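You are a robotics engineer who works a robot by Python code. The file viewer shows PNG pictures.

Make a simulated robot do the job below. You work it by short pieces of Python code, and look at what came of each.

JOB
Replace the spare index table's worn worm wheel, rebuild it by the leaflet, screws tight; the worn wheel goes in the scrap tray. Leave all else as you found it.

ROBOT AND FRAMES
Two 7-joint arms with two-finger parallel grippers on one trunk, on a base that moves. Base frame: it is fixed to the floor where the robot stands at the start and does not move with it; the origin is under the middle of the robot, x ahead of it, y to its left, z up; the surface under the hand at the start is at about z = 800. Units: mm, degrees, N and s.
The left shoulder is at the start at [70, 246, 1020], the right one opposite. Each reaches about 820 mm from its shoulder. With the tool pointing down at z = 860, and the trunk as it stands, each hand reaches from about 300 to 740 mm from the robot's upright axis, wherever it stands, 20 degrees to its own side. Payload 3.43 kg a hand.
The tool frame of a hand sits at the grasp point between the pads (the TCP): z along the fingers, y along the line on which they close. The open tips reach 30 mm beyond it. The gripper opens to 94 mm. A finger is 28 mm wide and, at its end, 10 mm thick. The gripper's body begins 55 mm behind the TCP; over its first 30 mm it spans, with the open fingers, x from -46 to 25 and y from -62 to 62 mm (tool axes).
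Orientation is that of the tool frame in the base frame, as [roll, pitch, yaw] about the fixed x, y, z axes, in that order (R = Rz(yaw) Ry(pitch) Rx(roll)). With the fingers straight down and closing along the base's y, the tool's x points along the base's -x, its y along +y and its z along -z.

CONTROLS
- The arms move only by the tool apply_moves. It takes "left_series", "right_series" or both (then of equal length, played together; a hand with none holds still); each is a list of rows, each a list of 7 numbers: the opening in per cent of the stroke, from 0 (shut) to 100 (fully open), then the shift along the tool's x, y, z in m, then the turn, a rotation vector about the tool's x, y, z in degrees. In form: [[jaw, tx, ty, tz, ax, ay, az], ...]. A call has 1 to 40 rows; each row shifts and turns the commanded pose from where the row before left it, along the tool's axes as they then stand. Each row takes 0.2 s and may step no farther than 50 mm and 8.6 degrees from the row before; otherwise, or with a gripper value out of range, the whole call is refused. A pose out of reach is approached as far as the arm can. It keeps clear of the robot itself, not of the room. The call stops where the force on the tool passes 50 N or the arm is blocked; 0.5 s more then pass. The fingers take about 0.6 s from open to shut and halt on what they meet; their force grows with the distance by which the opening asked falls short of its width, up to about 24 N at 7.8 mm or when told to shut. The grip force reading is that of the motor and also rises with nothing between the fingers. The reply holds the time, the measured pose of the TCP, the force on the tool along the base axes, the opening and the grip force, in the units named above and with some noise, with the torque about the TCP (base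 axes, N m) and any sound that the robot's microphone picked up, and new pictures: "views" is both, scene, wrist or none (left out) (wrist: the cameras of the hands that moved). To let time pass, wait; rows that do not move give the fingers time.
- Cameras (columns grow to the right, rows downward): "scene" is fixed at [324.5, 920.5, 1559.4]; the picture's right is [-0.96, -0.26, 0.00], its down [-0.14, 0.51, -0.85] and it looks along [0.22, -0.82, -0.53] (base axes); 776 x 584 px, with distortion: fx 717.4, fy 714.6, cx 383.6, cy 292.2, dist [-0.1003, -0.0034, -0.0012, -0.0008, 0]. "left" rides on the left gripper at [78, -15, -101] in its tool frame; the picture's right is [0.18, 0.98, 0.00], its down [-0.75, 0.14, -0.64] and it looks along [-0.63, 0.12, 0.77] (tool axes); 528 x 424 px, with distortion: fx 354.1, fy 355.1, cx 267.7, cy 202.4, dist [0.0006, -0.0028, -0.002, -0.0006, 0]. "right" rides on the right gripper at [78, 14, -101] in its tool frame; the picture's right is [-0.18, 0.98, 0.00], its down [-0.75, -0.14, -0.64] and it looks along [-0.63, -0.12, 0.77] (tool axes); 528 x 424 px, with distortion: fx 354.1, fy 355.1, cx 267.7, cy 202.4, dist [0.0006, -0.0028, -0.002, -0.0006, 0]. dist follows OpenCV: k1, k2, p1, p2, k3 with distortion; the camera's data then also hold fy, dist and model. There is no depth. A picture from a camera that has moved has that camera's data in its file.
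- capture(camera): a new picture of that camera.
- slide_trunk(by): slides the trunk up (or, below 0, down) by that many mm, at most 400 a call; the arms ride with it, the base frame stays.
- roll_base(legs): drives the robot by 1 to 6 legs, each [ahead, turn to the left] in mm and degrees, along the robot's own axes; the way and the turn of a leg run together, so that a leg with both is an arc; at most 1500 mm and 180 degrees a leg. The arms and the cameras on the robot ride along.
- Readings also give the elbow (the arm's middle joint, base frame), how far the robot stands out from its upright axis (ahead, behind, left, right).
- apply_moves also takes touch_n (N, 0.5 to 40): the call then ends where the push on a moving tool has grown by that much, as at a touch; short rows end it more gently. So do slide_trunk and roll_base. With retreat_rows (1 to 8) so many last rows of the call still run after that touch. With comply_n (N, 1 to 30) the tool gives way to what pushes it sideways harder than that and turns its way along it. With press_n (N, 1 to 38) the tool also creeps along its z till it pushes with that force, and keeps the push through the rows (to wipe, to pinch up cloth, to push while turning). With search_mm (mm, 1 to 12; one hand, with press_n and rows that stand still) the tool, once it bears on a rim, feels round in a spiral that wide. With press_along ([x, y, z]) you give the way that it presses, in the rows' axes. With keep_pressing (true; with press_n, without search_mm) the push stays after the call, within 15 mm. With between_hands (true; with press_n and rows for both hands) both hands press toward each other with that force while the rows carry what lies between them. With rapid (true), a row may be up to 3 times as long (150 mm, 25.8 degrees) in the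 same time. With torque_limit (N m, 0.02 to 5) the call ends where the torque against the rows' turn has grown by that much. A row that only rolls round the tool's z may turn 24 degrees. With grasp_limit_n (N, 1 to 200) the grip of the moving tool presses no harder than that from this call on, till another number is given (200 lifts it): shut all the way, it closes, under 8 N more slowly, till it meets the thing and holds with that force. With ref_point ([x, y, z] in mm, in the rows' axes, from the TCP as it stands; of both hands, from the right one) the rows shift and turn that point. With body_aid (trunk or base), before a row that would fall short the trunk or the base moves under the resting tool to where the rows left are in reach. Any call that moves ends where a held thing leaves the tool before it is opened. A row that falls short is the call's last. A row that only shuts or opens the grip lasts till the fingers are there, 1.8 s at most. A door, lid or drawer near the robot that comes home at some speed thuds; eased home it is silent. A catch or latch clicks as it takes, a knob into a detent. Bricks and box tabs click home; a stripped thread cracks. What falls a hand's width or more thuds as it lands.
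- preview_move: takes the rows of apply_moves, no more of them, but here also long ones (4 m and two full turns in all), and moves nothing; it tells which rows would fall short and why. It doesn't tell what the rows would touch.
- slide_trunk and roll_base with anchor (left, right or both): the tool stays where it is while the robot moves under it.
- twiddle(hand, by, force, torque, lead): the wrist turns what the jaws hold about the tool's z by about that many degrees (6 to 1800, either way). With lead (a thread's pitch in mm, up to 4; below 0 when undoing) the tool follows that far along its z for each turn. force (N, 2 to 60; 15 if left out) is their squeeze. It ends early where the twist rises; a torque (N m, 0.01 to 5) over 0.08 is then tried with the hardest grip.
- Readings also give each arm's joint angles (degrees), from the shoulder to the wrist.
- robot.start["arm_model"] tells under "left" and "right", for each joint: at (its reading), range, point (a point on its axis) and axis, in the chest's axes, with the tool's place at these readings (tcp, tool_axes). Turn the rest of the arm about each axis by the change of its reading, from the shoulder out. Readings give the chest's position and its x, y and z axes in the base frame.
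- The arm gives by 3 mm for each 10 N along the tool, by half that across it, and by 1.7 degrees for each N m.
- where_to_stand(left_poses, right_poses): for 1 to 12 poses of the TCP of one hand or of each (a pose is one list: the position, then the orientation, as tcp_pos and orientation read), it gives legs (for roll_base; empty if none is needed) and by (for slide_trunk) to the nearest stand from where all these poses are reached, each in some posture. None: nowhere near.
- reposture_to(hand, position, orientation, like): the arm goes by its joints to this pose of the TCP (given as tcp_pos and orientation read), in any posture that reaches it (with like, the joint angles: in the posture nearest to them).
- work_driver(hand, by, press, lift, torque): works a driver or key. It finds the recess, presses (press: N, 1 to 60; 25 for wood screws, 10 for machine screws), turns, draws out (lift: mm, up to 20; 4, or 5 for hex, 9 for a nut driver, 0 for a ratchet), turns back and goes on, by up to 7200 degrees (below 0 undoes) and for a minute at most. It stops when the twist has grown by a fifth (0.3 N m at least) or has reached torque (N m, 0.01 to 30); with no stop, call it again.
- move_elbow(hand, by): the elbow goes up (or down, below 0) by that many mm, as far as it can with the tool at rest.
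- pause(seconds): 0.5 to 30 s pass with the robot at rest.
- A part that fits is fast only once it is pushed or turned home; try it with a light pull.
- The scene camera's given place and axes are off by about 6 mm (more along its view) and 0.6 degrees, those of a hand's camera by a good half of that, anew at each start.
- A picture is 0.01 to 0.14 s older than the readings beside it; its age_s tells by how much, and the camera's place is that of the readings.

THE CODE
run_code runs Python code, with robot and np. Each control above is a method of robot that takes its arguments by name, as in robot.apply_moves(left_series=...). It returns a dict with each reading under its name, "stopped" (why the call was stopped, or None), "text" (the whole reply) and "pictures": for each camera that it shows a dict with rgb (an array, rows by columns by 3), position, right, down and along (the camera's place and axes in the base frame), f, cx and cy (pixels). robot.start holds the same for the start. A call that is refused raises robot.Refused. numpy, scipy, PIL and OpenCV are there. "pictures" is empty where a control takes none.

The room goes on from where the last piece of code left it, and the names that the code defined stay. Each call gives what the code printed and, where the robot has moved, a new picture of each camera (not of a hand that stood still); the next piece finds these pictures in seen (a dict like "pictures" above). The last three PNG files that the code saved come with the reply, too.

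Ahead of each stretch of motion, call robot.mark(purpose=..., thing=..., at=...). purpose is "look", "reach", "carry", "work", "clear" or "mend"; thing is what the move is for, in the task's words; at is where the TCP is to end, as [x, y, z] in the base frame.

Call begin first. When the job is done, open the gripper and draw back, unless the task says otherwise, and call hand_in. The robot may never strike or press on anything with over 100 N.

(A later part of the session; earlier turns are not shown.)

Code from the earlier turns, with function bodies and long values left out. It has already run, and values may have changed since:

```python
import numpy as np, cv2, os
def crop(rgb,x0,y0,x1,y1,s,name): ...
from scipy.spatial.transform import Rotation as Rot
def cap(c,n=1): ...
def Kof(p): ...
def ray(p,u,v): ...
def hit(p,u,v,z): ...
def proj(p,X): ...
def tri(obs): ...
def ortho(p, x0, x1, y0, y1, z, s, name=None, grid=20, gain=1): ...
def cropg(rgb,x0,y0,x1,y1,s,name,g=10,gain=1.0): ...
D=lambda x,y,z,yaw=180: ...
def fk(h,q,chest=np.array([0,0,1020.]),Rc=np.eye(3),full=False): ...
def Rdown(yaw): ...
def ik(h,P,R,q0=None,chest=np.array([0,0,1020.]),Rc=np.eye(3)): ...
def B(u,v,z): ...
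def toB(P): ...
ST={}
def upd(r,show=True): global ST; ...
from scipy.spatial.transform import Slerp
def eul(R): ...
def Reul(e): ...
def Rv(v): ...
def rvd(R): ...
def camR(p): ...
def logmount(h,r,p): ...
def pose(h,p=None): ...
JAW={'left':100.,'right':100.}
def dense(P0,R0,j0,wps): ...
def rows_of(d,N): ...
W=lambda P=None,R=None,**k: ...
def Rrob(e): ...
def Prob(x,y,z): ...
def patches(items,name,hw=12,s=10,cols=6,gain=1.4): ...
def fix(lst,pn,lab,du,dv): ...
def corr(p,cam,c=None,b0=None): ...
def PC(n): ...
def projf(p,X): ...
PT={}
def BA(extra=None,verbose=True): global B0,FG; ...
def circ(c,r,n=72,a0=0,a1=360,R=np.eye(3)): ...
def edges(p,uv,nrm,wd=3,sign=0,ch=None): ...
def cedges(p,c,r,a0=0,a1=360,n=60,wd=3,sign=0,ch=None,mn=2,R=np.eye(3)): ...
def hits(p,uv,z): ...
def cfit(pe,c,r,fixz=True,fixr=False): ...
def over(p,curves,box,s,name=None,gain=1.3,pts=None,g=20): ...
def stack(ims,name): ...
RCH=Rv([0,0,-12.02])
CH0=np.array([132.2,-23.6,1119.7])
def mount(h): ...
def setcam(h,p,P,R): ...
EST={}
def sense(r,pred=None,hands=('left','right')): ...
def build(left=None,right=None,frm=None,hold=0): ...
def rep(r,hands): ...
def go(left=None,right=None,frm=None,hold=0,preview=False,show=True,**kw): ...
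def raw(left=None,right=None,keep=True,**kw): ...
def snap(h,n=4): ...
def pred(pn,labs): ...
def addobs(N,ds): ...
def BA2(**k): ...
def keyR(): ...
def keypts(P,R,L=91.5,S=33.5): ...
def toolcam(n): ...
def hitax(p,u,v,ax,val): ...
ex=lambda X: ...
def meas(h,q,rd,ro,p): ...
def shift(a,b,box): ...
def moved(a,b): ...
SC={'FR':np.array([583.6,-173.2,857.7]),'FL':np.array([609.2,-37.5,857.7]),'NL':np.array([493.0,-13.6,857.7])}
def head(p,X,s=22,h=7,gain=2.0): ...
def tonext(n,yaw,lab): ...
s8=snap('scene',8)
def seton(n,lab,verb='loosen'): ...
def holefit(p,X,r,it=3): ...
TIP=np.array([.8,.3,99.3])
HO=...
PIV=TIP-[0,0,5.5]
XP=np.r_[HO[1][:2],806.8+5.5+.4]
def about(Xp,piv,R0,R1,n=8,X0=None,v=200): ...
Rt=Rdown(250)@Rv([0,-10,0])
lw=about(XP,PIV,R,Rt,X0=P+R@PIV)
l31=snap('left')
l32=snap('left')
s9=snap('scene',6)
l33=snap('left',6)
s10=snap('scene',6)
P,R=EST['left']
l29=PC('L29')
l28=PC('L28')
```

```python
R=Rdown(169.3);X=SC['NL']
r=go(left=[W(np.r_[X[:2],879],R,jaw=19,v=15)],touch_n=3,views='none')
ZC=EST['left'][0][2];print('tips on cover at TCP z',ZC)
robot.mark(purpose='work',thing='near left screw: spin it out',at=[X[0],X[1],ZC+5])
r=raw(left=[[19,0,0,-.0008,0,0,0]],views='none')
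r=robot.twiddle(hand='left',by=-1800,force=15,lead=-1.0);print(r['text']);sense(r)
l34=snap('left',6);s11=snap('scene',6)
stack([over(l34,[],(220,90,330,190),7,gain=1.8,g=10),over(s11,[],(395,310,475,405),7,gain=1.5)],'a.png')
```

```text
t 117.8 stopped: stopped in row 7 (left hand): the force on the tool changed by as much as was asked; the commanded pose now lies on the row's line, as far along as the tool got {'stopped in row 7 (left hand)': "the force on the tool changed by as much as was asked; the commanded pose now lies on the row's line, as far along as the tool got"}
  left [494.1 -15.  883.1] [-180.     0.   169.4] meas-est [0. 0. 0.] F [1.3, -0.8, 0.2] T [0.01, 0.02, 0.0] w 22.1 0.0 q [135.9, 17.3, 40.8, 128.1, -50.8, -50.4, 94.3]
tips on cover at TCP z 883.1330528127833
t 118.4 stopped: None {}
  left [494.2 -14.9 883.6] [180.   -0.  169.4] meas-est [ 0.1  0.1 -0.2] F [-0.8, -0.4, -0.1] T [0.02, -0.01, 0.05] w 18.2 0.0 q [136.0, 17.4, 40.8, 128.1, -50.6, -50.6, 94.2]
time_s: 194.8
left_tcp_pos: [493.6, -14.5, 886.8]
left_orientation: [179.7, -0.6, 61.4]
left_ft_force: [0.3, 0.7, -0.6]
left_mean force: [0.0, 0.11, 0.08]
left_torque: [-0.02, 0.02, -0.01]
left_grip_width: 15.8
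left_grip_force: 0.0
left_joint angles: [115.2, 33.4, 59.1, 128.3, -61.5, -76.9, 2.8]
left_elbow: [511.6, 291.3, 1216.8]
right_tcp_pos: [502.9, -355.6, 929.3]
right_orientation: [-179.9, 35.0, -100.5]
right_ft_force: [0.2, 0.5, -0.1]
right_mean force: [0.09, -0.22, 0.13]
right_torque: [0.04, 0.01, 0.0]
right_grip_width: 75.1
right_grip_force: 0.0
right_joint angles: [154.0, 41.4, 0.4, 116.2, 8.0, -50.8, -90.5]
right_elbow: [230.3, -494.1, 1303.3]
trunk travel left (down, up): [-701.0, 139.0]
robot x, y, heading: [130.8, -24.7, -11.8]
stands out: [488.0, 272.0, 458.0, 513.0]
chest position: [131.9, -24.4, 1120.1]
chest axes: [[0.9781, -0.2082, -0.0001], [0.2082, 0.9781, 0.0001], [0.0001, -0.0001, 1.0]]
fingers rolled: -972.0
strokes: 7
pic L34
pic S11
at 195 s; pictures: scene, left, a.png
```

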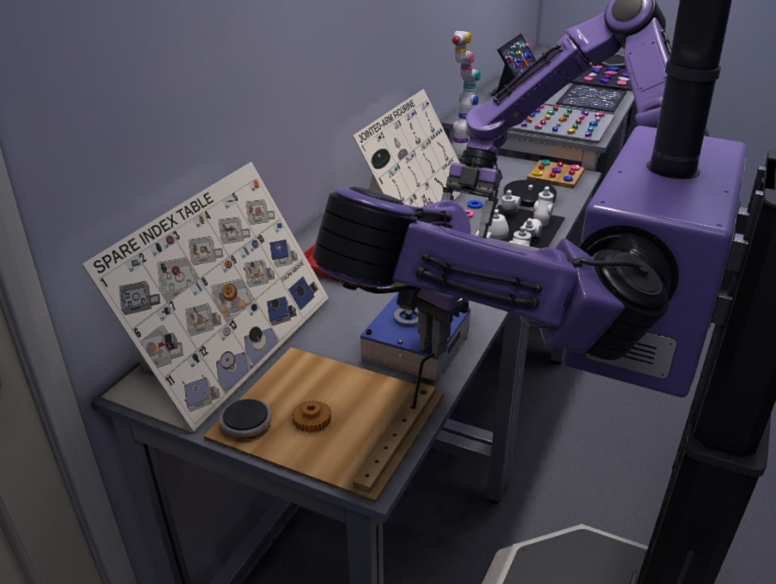

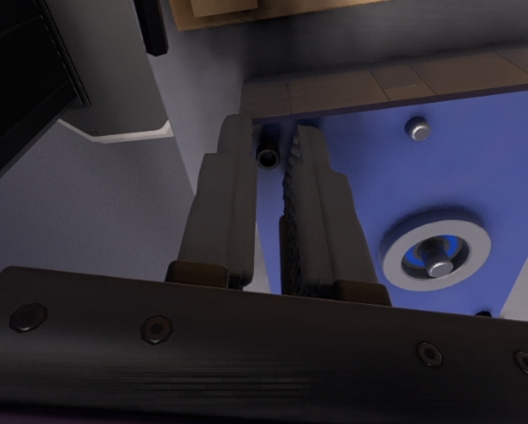

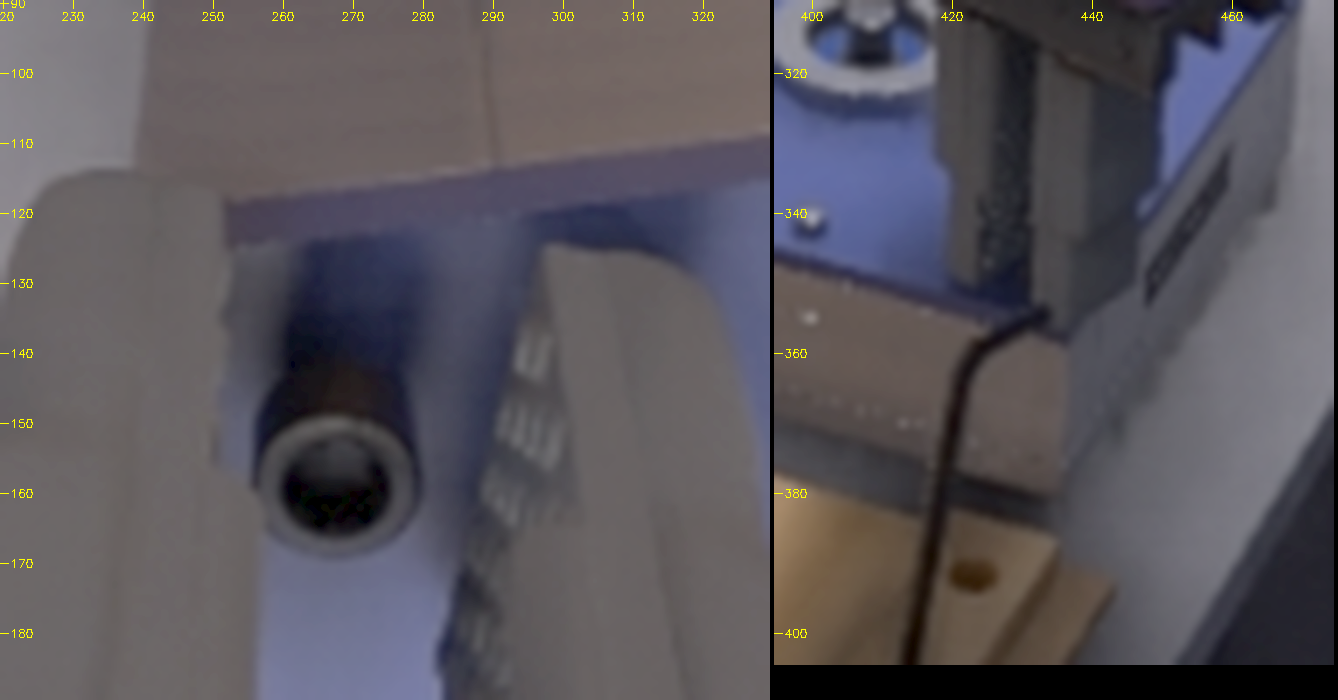

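```python
import time
def headz(n,uv,xy):
    p=PC(n);d=ray(p,*uv);s=np.dot(np.array(xy)-p['position'][:2],d[:2])/np.dot(d[:2],d[:2]);return p['position']+s*d
print(headz('L34',(267.6,159),SC['NL'][:2]),headz('L33',(267.2,135.5),SC['NL'][:2]),EST['left'][0])
for n,uv in(('L34',(267.6,159)),('L33',(267.2,135.5))): print(hitax(toolcam(n),*uv,0,0))
print(hit(l34,419.5,130,857.5),hit(l33,251.5,231.5,857.5),PT['pinL'])
```

```text
[493.3 -15.7 860.6] [493.7 -15.9 857.4] [493.4 -15.1 886.2]
[ 0.  -0.2 24.2]
[ 0.  -0.3 42.5]
[552.  -23.9 857.5] [551.  -24.7 857.5] [552.2 -24.  857.4]
at 195 s; pictures: none, as the robot has not moved
```

```python
def tw(by,lead,**k):
    t0=time.time();r=robot.twiddle(hand='left',by=by,lead=lead,**k);sense(r);rep(r,['left']);print('elbow',r['left_elbow'],'wall',round(time.time()-t0));return r
r=tw(-1800,-1.0,force=15)
l35=snap('left',6);s12=snap('scene',6)
print(hitax(toolcam('L35'),267.6,159,0,0))
stack([over(l35,[],(220,90,330,190),7,gain=1.8,g=10),over(s12,[],(395,310,475,405),7,gain=1.5)],'a.png')
```

```text
t 227.3 stopped: it has come off its thread and is still held {'fingers rolled': -581.0, 'strokes': 4}
  left [492.9 -16.  893.4] [-179.7    0.2  -78.6] meas-est [0. 0. 0.] F [-0.3, -0.4, -0.8] T [-0.01, 0.0, 0.03] w 8.9 15.3 q [155.6, -8.8, 28.9, 128.4, -2.9, -30.7, 160.7]
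elbow [378.3, 117.4, 1365.2] wall 130
pic L35
pic S12
[ 0.  -0.2 24.2]
at 227 s; pictures: scene, left, a.png
```

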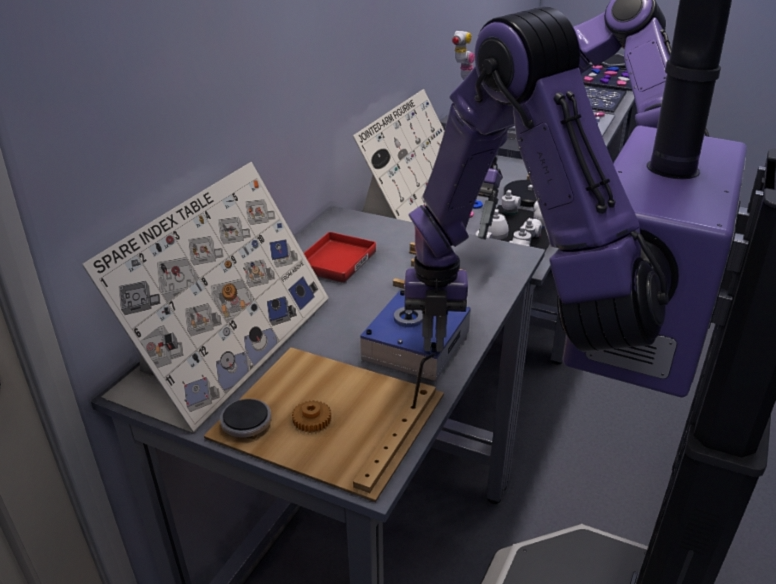

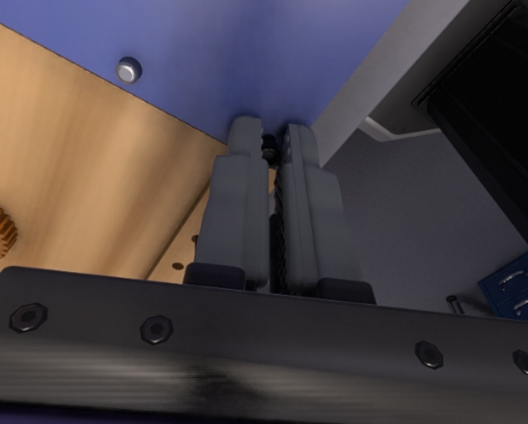

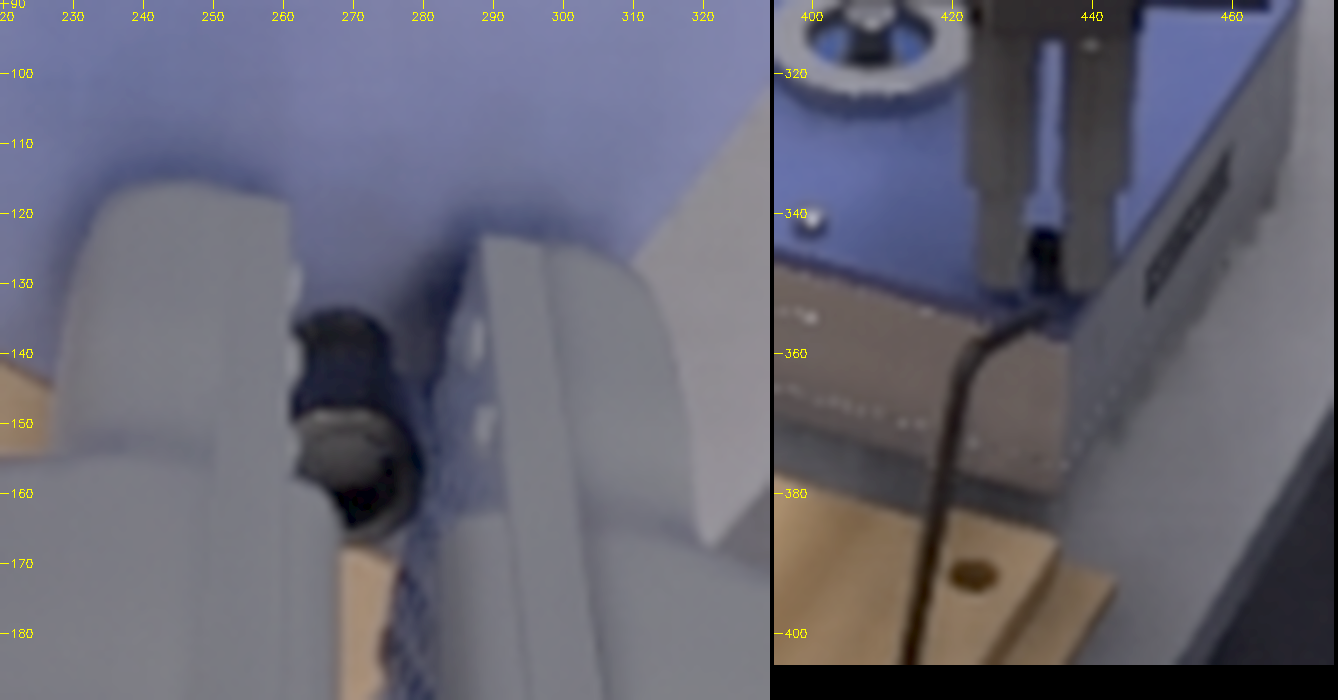

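```python
def carry_screw(i,lab,yaw=169.3):
    P,R=EST['left'];X=HO[i];R2_=Rdown(yaw)
    robot.mark(purpose='carry',thing='%s screw to its hole in the strip'%lab,at=[X[0],X[1],849])
    via=B(505,200,950)
    ws=[W(P+[0,0,18],b=8,v=70),W(np.r_[P[:2],950],b=30)]+([W(via,Rot.from_matrix([R,R2_]).mean([.3,.7]).as_matrix(),b=40)])+[W(np.r_[X[:2],925],R2_,b=30),W(np.r_[X[:2],868],v=130)]
    r=go(left=ws,views='none');l=snap('left',6);P,R=EST['left']
    c,rr,sd,e=holefit(l,X,3.2);print('hole',c,round(rr,2),round(sd,2),'in tool',R.T@(c-P))
    over(l,[circ(c,3.2,20)]+[circ(P+R@[0,0,24.5],4.7,24),circ(P+R@[0,0,39.5],2.8,16)],(240,100,300,175),12,'a.png',gain=1.9,g=10);return l,c
l36,c=carry_screw(6,'near left')
```

```text
t 232.5 stopped: None {}
  left [530.1 245.9 868. ] [-179.8    0.3  169.4] meas-est [0. 0. 0.] F [-0.5, 0.4, -0.2] T [-0.02, 0.0, 0.0] w 17.5 0.1 q [152.0, 113.1, 21.2, 136.8, -68.1, -122.2, 79.1]
pic L36
hole [532.7 244.5 818. ] 3.33 0.17 in tool [-2.6 -0.8 50. ]
at 233 s; pictures: scene, left, a.png
```

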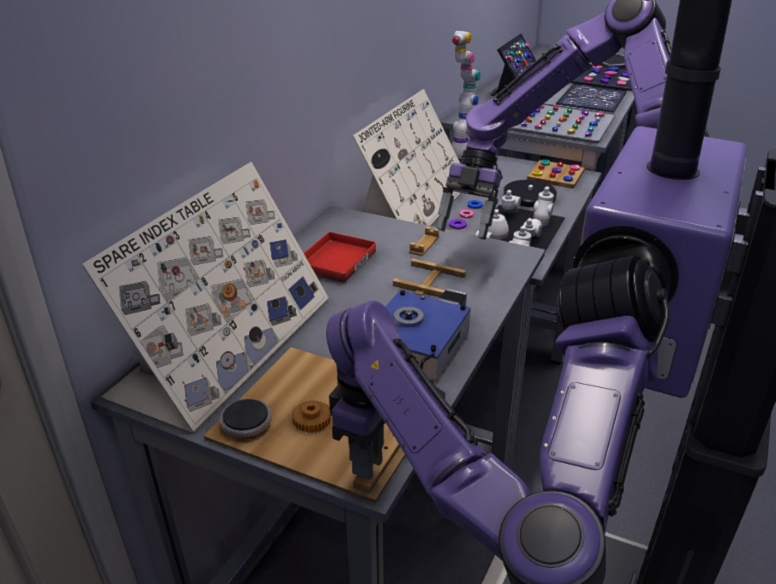

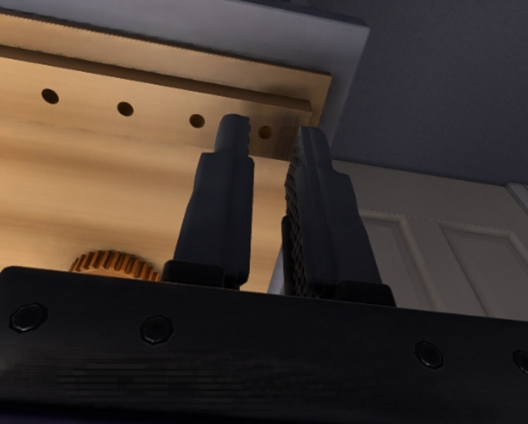

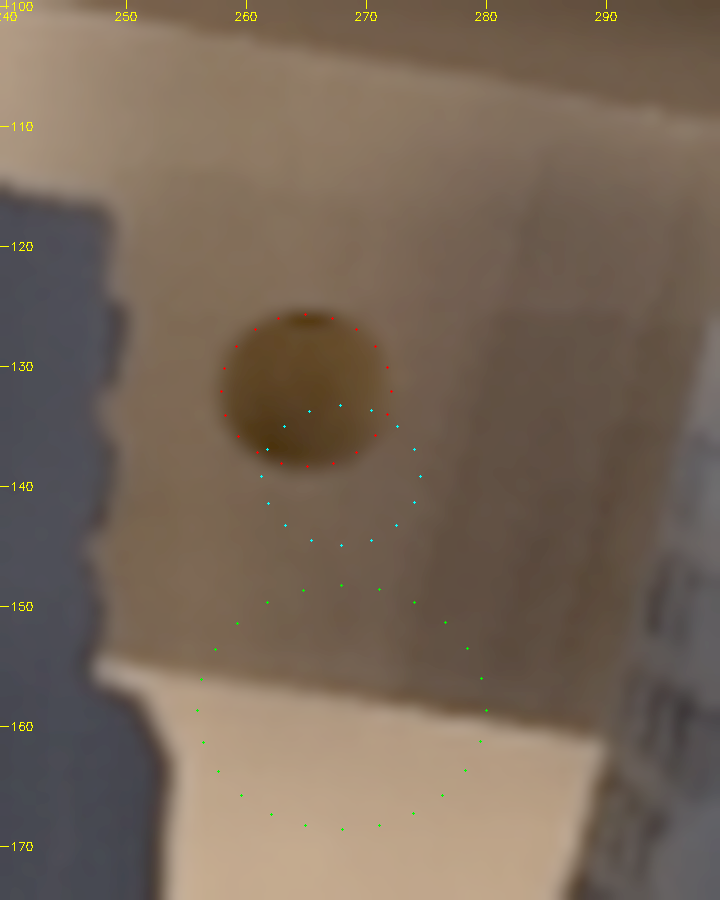

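```python
print(ST['left_elbow'],ST['stands out'],[l for l in ST['text'].split('\n') if 'sound' in l or 'heard' in l])
s13=snap('scene',10);r19=snap('right',8);u,v=projf(r19,SC['NL'])[0];print(u,v)
stack([over(s8,[],(415,330,455,370),12,gain=1.7,g=10),over(s13,[circ(SC['NL']+[0,0,4.3],4.7,12)],(415,330,455,370),12,gain=1.7,g=10),over(r19,[],(u-25,v-20,u+25,v+20),12,gain=1.7,g=10)],'a.png')
for q in ([152.0,113.1,21.2,136.8,-68.1,-122.2,79.1],):
    P,R,pts=fk('left',q,CH0,RCH,True);print(pts[3],toB(pts[3]),toB(pts[5]))
for i in (3,6):
  for q0 in ([150,30,10,136,-40,-40,40],[150,60,10,136,-50,-70,60]):
    q,e=ik('left',np.r_[HO[i][:2],849],Rdown(169.3),q0,CH0,RCH);print(i,q,round(e,2),fk('left',q,CH0,RCH,True)[2][3])
```

```text
[284.0, 470.9, 1016.6] [488.0, 272.0, 595.0, 513.0] []
pic S13
pic R19
352.8779914790047 201.41958404566475
[ 284.6  472.4 1015.3] [ 191.9  517.1 1015.3] [ 474.4  340.5 1056.7]
3 [151.2  15.7   1.5 138.6 -45.8 -21.6  50.1] 0.0 [ 424.9  245.5 1349.8]
3 [145.   54.3  13.9 138.6 -72.5 -60.3  81.2] 0.0 [ 421.2  402.9 1246.4]
6 [157.6  29.8 -14.8 135.5 -50.9 -28.   37.5] 0.0 [ 401.2  324.8 1337.7]
6 [167.5  57.6 -14.5 135.5 -69.5 -56.4  59.1] 0.0 [ 362.5  433.1 1259.2]
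at 233 s; pictures: a.png
```

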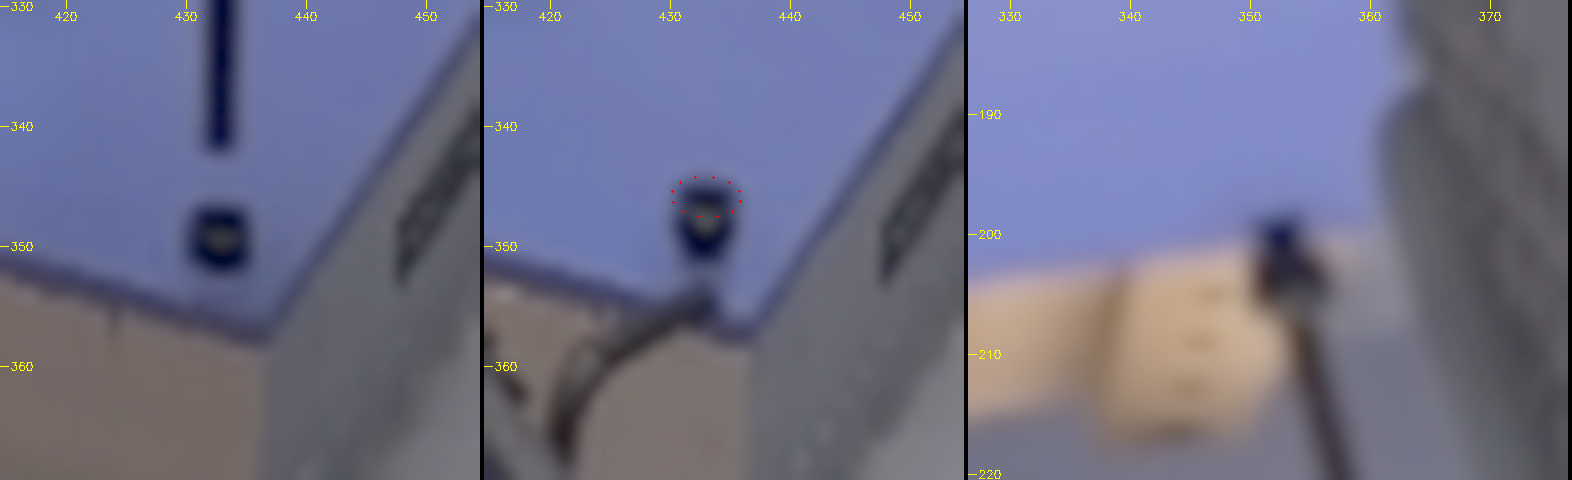

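```python
def tw(by,lead,**k):
    r=robot.twiddle(hand='left',by=by,lead=lead,**k);sense(r);rep(r,['left'])
    JAW['left']=0. if r['left_grip_force']>5 else r['left_grip_width']/.94;return r
def to_screw(n,lab,ztop,yaw=169.3,lift=True,purpose='reach'):
    P,R=EST['left'];X=SC[n];R2_=Rdown(yaw)
    robot.mark(purpose=purpose,thing='%s screw'%lab,at=[X[0],X[1],ztop+26])
    ws=[W(np.r_[P[:2],P[2]+15],jaw=20,b=8),W(np.r_[P[:2],930],b=35)]+([W(B(510,185,948),b=40)] if n[0]=='N' else [])+[W(np.r_[X[:2],940],R2_,jaw=21,b=30),W(np.r_[X[:2],ztop+42],v=130)]
    r=go(left=ws,views='none');l=snap('left',6);P,R=EST['left']
    over(l,[circ(np.r_[X[:2],ztop],4.7,20)],(240,105,300,165),12,'a.png',gain=2,g=10);print('px',projf(l,np.r_[X[:2],ztop]),'elbow',r['left_elbow']);return l
l37=to_screw('NL','near left',861.7,purpose='mend')
```

```text
t 235.3 stopped: None {}
  left [495.1 -17.3 903. ] [179.9  -0.3 169.6] meas-est [0. 0. 0.] F [-0.1, 1.8, -0.6] T [0.0, 0.02, -0.03] w 19.8 0.0 q [128.4, 27.0, 50.3, 127.8, -53.3, -65.5, 102.3]
pic L37
px [[271.  134.5]] elbow [493.8, 265.9, 1271.8]
at 235 s; pictures: scene, left, a.png
```

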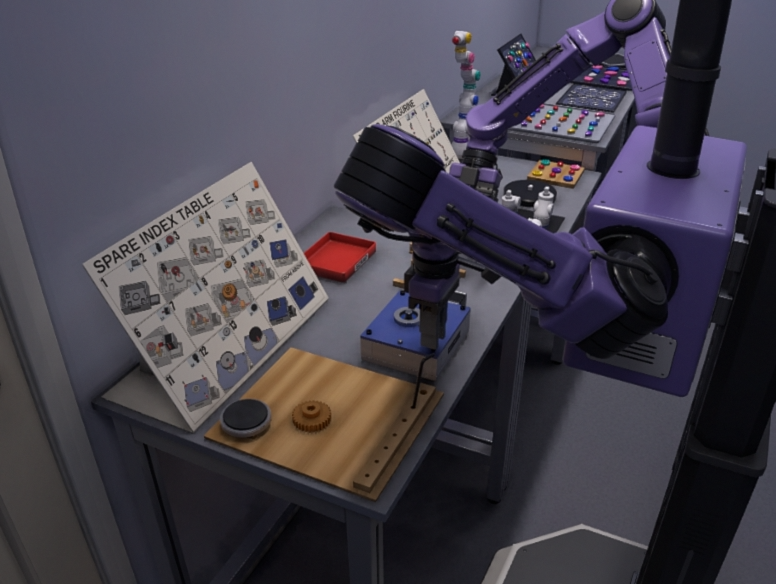

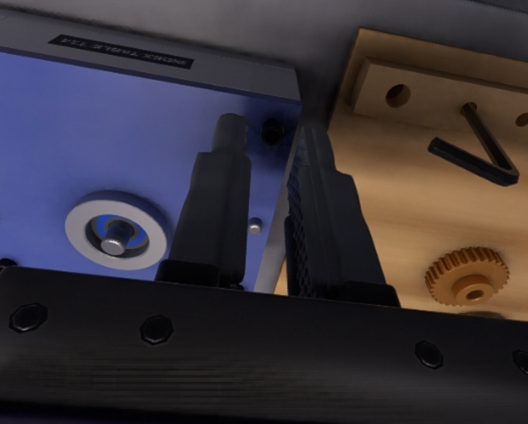

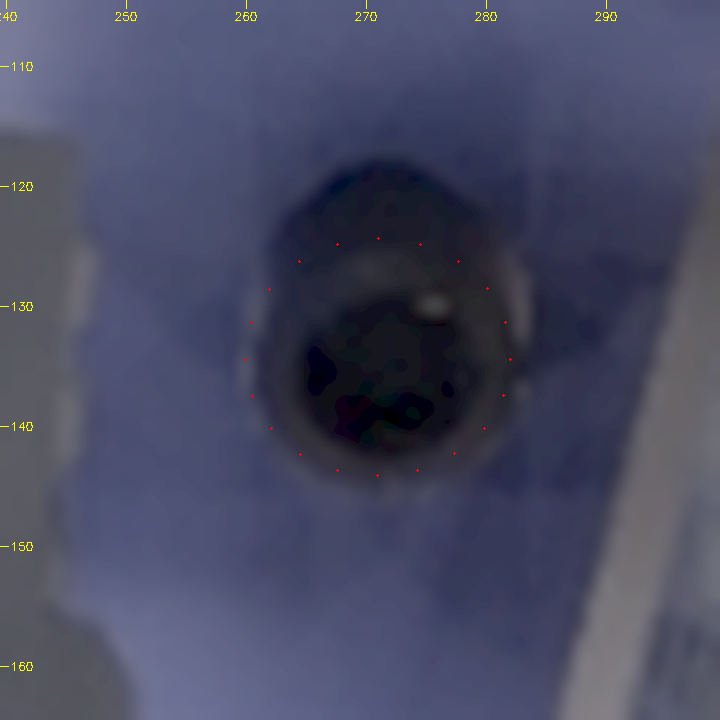

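```python
CMD={'left':None,'right':None}
_sense=sense
def sense(r,pred=None,hands=('left','right')):
    _sense(r,pred,hands)
    if pred is None: CMD['left']=None
def go(left=None,right=None,frm=None,hold=0,preview=False,show=True,rel=None,**kw):
    frm=dict(frm or {})
    for h,w in(('left',left),('right',right)):
        if w and h not in frm:
            last=[x['P'] for x in w if 'P' in x];far=len(last)>0 and np.linalg.norm(last[-1][:2]-EST[h][0][:2])>40
            frm[h]=CMD[h] if (CMD[h] is not None and (far if rel is None else not rel)) else EST[h]
    out,ds=build(left,right,frm,hold)
    if preview:
        r=robot.preview_move(**out);print(len(list(out.values())[0]),'rows:',r['text']);return r
    return raw(**{k[:-7]:v for k,v in out.items()},show=show,**kw)
def adv(pr,w):
    P,R=pr
    for x in w: P=P+R@np.array(x[1:4])*1000;R=R@Rv(x[4:7])
    return P,R
def raw(left=None,right=None,show=True,**kw):
    out={h+'_series':w for h,w in(('left',left),('right',right)) if w};r=robot.apply_moves(**out,**kw);pred={h:(*EST[h],.01) for h in EST}
    ok=not r['stopped'] and not any(k in kw for k in('press_n','comply_n','ref_point'))
    for k,w in out.items():
        h=k[:-7];JAW[h]=w[-1][0];far=sum(np.linalg.norm(x[1:4])*1000+np.linalg.norm(x[4:7]) for x in w)
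        if ok: CMD[h]=adv(CMD[h] or EST[h],w);pred[h]=(*adv(EST[h],w),.03+far*.003)
        else: CMD[h]=None;pred[h]=None
    sense(r,pred)
    if show: rep(r,[k[:-7] for k in out])
    return r
X=hit(l37,271.4,135.5,861.7);print(X);R=Rdown(169.3)
r=go(left=[W(np.r_[X[:2],896],R,v=50,b=3),W(np.r_[X[:2],886.5],v=50)],views='none')
r=raw(left=[[0,0,0,0,0,0,0]]*2,views='none')
robot.mark(purpose='carry',thing='near left screw to its hole in the strip',at=[*HO[6][:2],849])
r=go(left=[W(EST['left'][0]+[0,0,14],v=25)],touch_n=6,views='none')
l38=snap('left',6);P,R=EST['left'];r20=snap('right',8);u,v=projf(r20,SC['NL'])[0]
stack([over(l38,[circ(P+R@[0,0,24.8],4.7,24),circ(P+R@[0,0,39.5],2.8,16)],(240,100,300,175),10,None,gain=1.9,g=10),over(r20,[],(u-25,v-15,u+25,v+35),12,gain=1.7,g=10)],'a.png')
```

```text
[494.2 -15.7 861.7]
t 236.4 stopped: None {}
  left [493.9 -15.2 886.2] [-179.9   -0.   169.2] meas-est [-0.1  0.3 -0.2] F [-0.2, 0.3, -0.7] T [-0.01, 0.01, 0.02] w 19.8 0.0 q [126.0, 27.0, 49.2, 128.2, -57.7, -63.6, 103.0]
t 237.1 stopped: None {}
  left [493.7 -15.1 886. ] [-179.8   -0.1  169.1] meas-est [-0.3  0.1 -0.3] F [-0.9, -0.8, 1.0] T [-0.03, 0.01, -0.03] w 9.1 23.5 q [125.9, 27.0, 49.2, 128.2, -57.7, -63.6, 102.9]
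t 238.1 stopped: stopped in row 3 (left hand): the force on the tool changed by as much as was asked; the commanded pose now lies on the row's line, as far along as the tool got {'stopped in row 3 (left hand)': "the force on the tool changed by as much as was asked; the commanded pose now lies on the row's line, as far along as the tool got"}
  left [493.3 -14.7 886.1] [-179.8   -0.1  169.1] meas-est [0. 0. 0.] F [-0.9, -1.2, 1.1] T [-0.02, -0.03, -0.01] w 9.1 24.3 q [126.3, 26.9, 49.0, 128.3, -57.6, -63.3, 102.8]
pic L38
pic R20
at 238 s; pictures: scene, left, a.png
```

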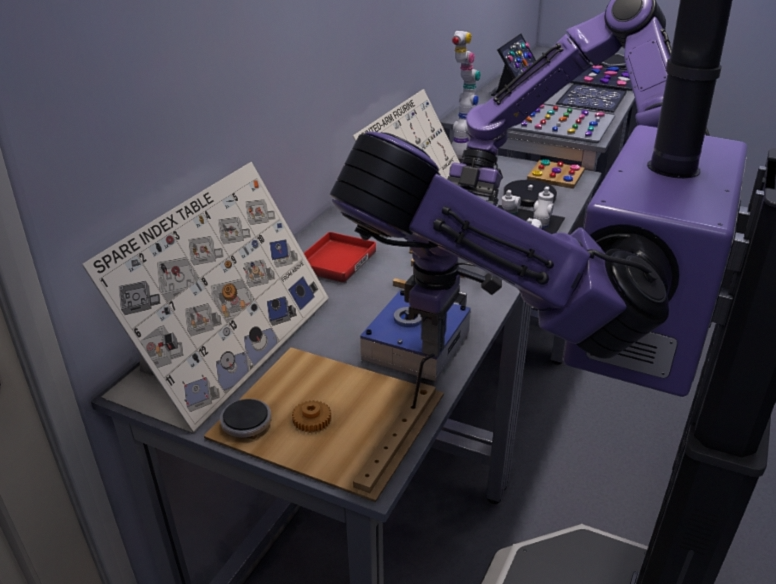

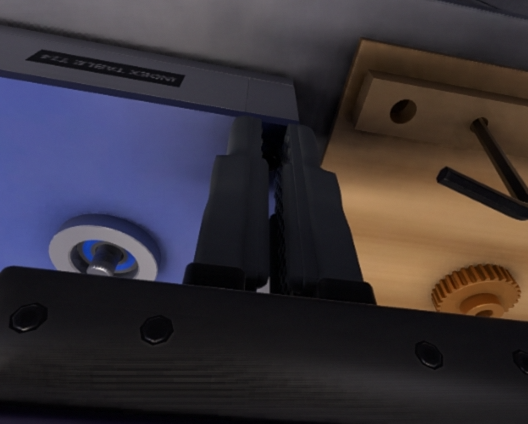

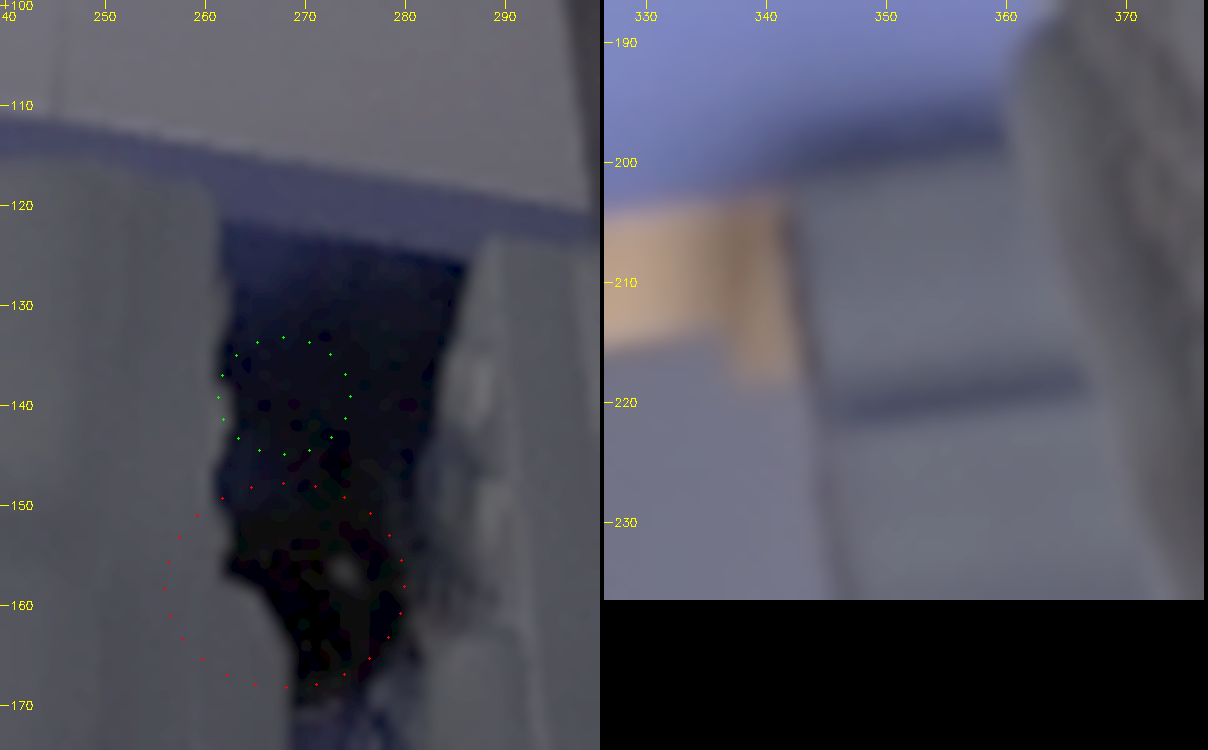

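```python
robot.mark(purpose='mend',thing='near left screw: spin it off its thread again',at=list(EST['left'][0]+[0,0,5]))
r=tw(-540,-1.0,force=15)
if r['stopped'] and 'come off' in r['stopped']:
    l39,c=carry_screw(6,'near left');print(ST['left_elbow'])
```

```text
t 245.6 stopped: it has come off its thread and is still held {'fingers rolled': -120.0, 'strokes': 2}
  left [493.3 -14.7 891.5] [179.7  -0.2 -70.8] meas-est [0. 0. 0.] F [-0.3, -0.4, -0.9] T [-0.03, 0.0, 0.02] w 8.8 14.3 q [154.9, -8.4, 28.4, 128.3, -2.7, -30.3, 167.4]
t 251.0 stopped: None {}
  left [532.2 243.9 868.1] [179.9   0.1 169.5] meas-est [ 0.  -0.1  0. ] F [-0.9, -0.6, -1.6] T [0.01, 0.01, 0.0] w 8.8 23.8 q [152.1, 110.8, 20.3, 136.4, -68.5, -119.9, 78.9]
pic L39
hole [531.9 244.4 818. ] 3.39 0.18 in tool [ 0.5  0.4 50.1]
[290.2, 477.7, 1026.4]
at 251 s; pictures: scene, left, a.png
```

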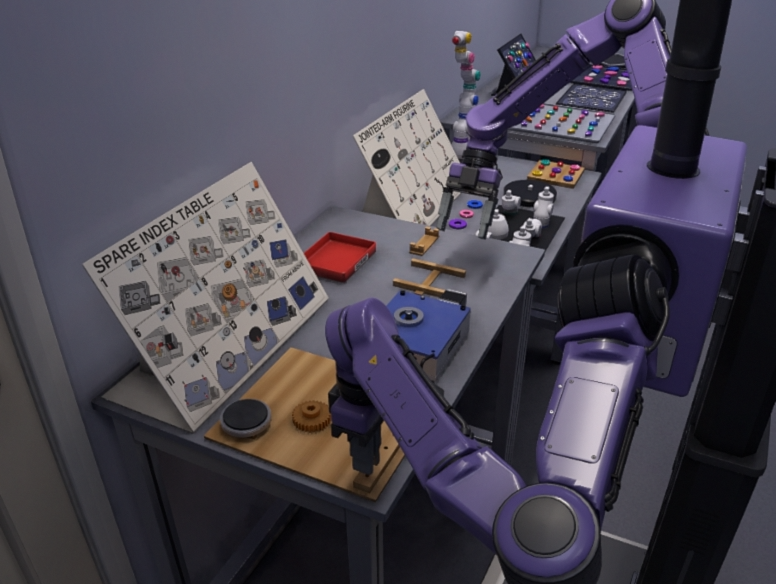

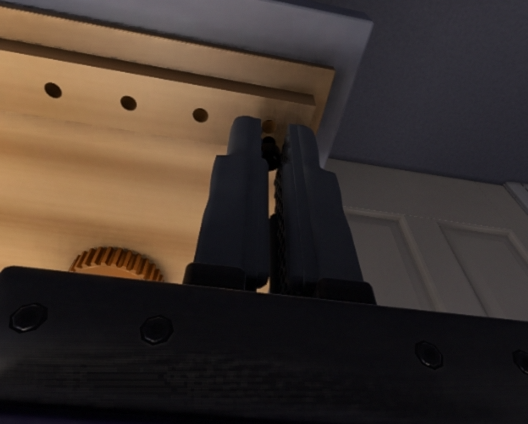

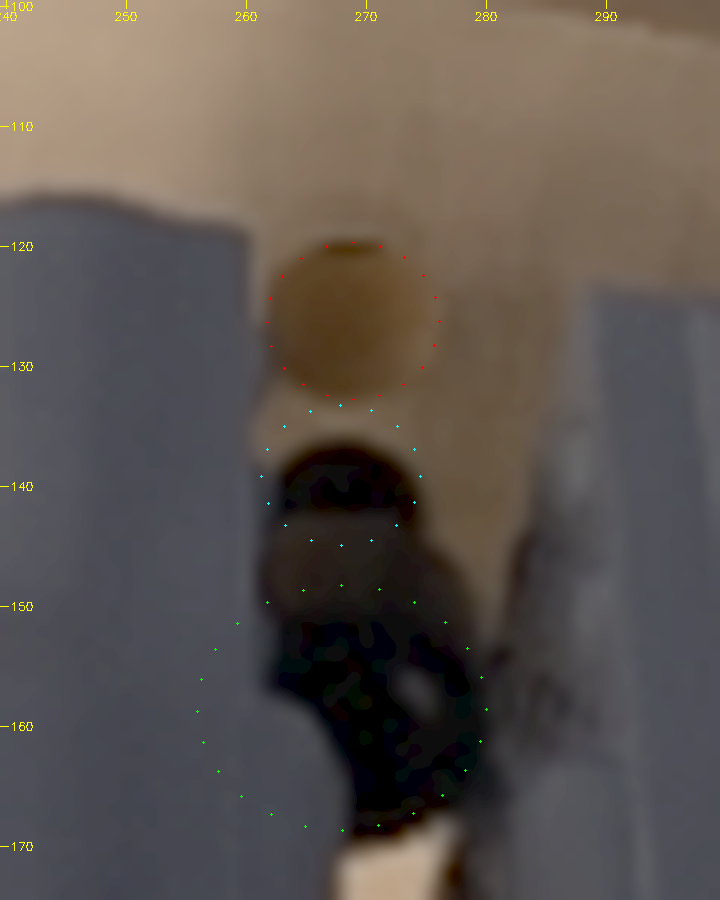

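```python
def insert_screw(c,off,zend=846,z0=860):
    P,R=EST['left'];R=Rdown(eul(R)[2]);xy=(c-R@np.array([off[0],off[1],0]))[:2]
    r=go(left=[W(np.r_[xy,z0],R,v=25,b=1),W(np.r_[xy,zend],R,v=14)],touch_n=3,views='none');return EST['left'][0][2]
z=insert_screw(hit(l39,268.6,126.2,818),(-.5,0))
```

```text
t 253.1 stopped: stopped in row 7 (left hand): the force on the tool changed by as much as was asked; the commanded pose now lies on the row's line, as far along as the tool got {'stopped in row 7 (left hand)': "the force on the tool changed by as much as was asked; the commanded pose now lies on the row's line, as far along as the tool got"}
  left [531.8 244.7 849.6] [179.8   0.2 169.5] meas-est [0. 0. 0.] F [-0.6, -0.4, 0.8] T [0.05, -0.01, 0.01] w 8.8 23.9 q [151.7, 112.1, 17.6, 135.5, -73.3, -117.1, 76.5]
at 253 s; pictures: scene, left
```

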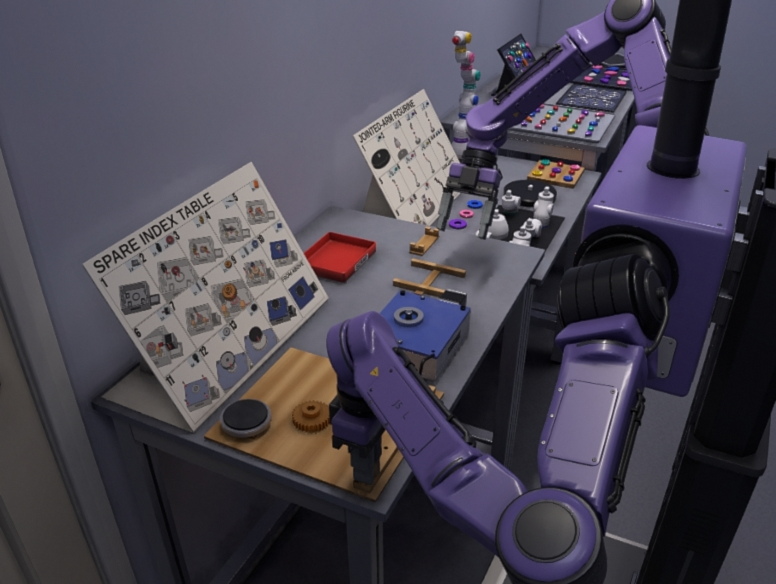

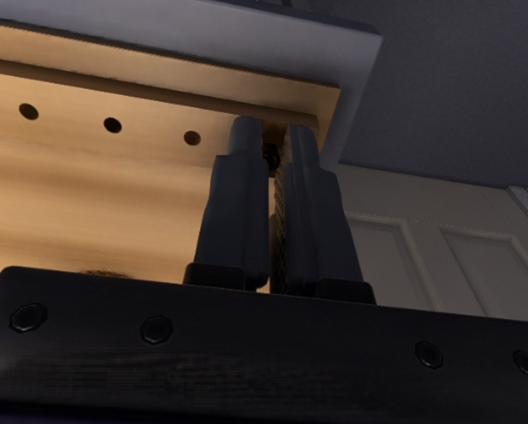

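```python
l40=snap('left',8);P,R=EST['left']
stack([over(l39,[],(240,110,300,190),9,None,gain=2.2,g=10),over(l40,[circ(P+R@[0,0,24.5],4.7,24),circ(HO[6],3.3,16)],(240,110,300,190),9,None,gain=2.2,g=10)],'a.png')
```

```text
pic L40
at 253 s; pictures: a.png
```

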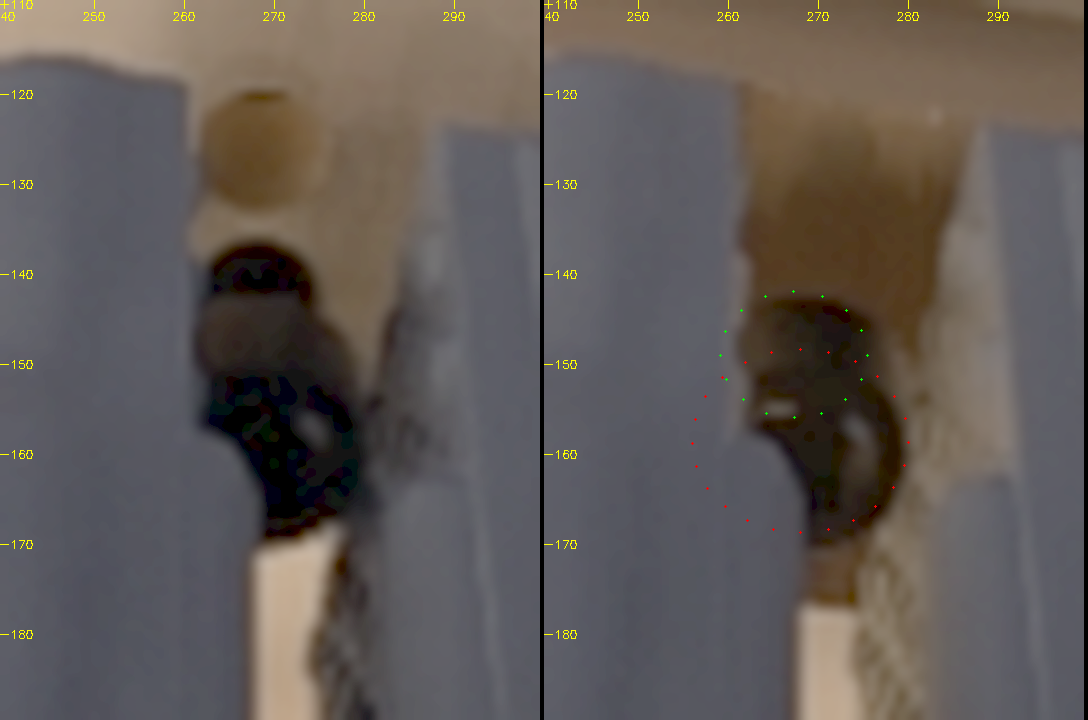

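```python
PARK={}
def release(n,i):
    PARK[n]=(i,EST['left'][0].copy(),EST['left'][1].copy())
    robot.mark(purpose='clear',thing='screw in the strip',at=list(EST['left'][0]))
    raw(left=[[19,0,0,0,0,0,0]],views='none',show=False)
release('NL',6)
l41=to_screw('FL','far left',857.9)
```

```text
t 257.1 stopped: None {}
  left [608.2 -38.2 899.3] [-179.8   -0.1  169.4] meas-est [-0.1 -0.1 -0. ] F [0.1, -0.2, 0.2] T [-0.02, 0.01, -0.02] w 19.3 0.0 q [120.0, 23.9, 50.9, 104.3, -46.6, -71.2, 85.6]
pic L41
px [[269.  139.7]] elbow [510.4, 244.4, 1242.6]
at 257 s; pictures: scene, left, a.png
```

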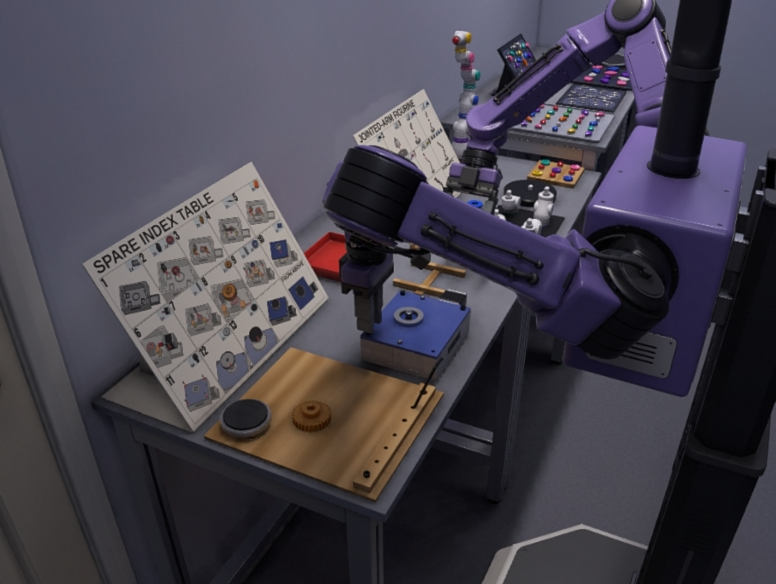

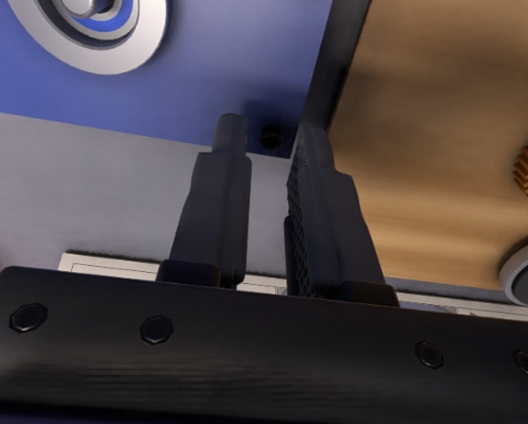

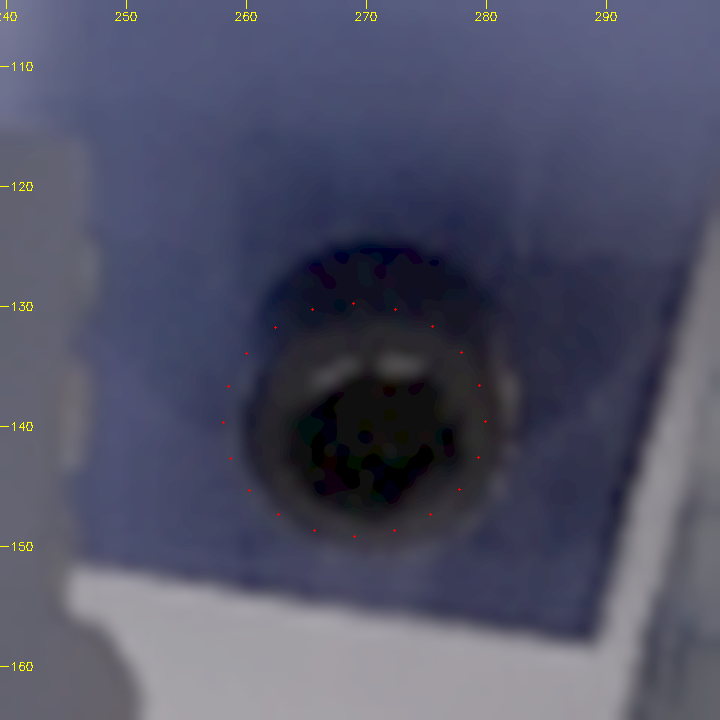

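```python
def unscrew(n,lab,X):
    R=Rdown(eul(EST['left'][1])[2]);SC[n]=np.r_[X[:2],857.7]
    go(left=[W(np.r_[X[:2],893],R,v=50,b=3,jaw=19),W(np.r_[X[:2],883.9],v=40)],views='none')
    robot.mark(purpose='work',thing='%s screw: spin it out'%lab,at=[X[0],X[1],892])
    for k in range(3):
        r=tw(-1800,-1.0,force=15)
        if r['stopped']: break
    return bool(r['stopped']) and 'come off' in r['stopped']
X=hit(l41,270.6,140.7,857.9);print(X)
if unscrew('FL','far left',X):
    l42,c=carry_screw(5,'far left')
```

```text
[609.9 -37.2 857.9]
t 258.0 stopped: None {}
  left [610.3 -37.  884.5] [-179.9   -0.   169.4] meas-est [0.3 0.2 0.4] F [0.1, 0.3, -0.2] T [0.02, 0.02, -0.01] w 17.5 0.0 q [118.5, 23.5, 50.0, 103.7, -48.4, -69.5, 85.1]
t 335.7 stopped: None {'fingers rolled': -981.0, 'strokes': 7}
  left [609.2 -37.7 887. ] [-179.9    0.1   69.5] meas-est [0. 0. 0.] F [-0.3, 0.2, -1.1] T [0.02, 0.01, 0.03] w 16.6 0.1 q [103.7, 31.4, 67.3, 103.8, -56.8, -86.1, -4.6]
t 367.4 stopped: it has come off its thread and is still held {'fingers rolled': -580.0, 'strokes': 4}
  left [609.7 -37.4 893.6] [179.6  -0.4 -70.3] meas-est [0. 0. 0.] F [-0.2, -0.5, 1.4] T [-0.02, -0.01, 0.02] w 8.6 14.1 q [141.4, -7.1, 21.1, 104.0, -0.2, -44.2, 163.3]
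t 372.4 stopped: None {}
  left [525.4 215.3 868.6] [-179.9    0.1  169.1] meas-est [-0.1  0.   0.1] F [1.0, 0.4, -0.1] T [0.01, -0.02, -0.03] w 8.6 13.5 q [153.4, 98.8, 15.2, 138.3, -70.0, -106.8, 80.4]
pic L42
hole [525.9 214.7 818. ] 2.61 0.6 in tool [-0.5 -0.4 50.7]
at 372 s; pictures: scene, left, a.png
```

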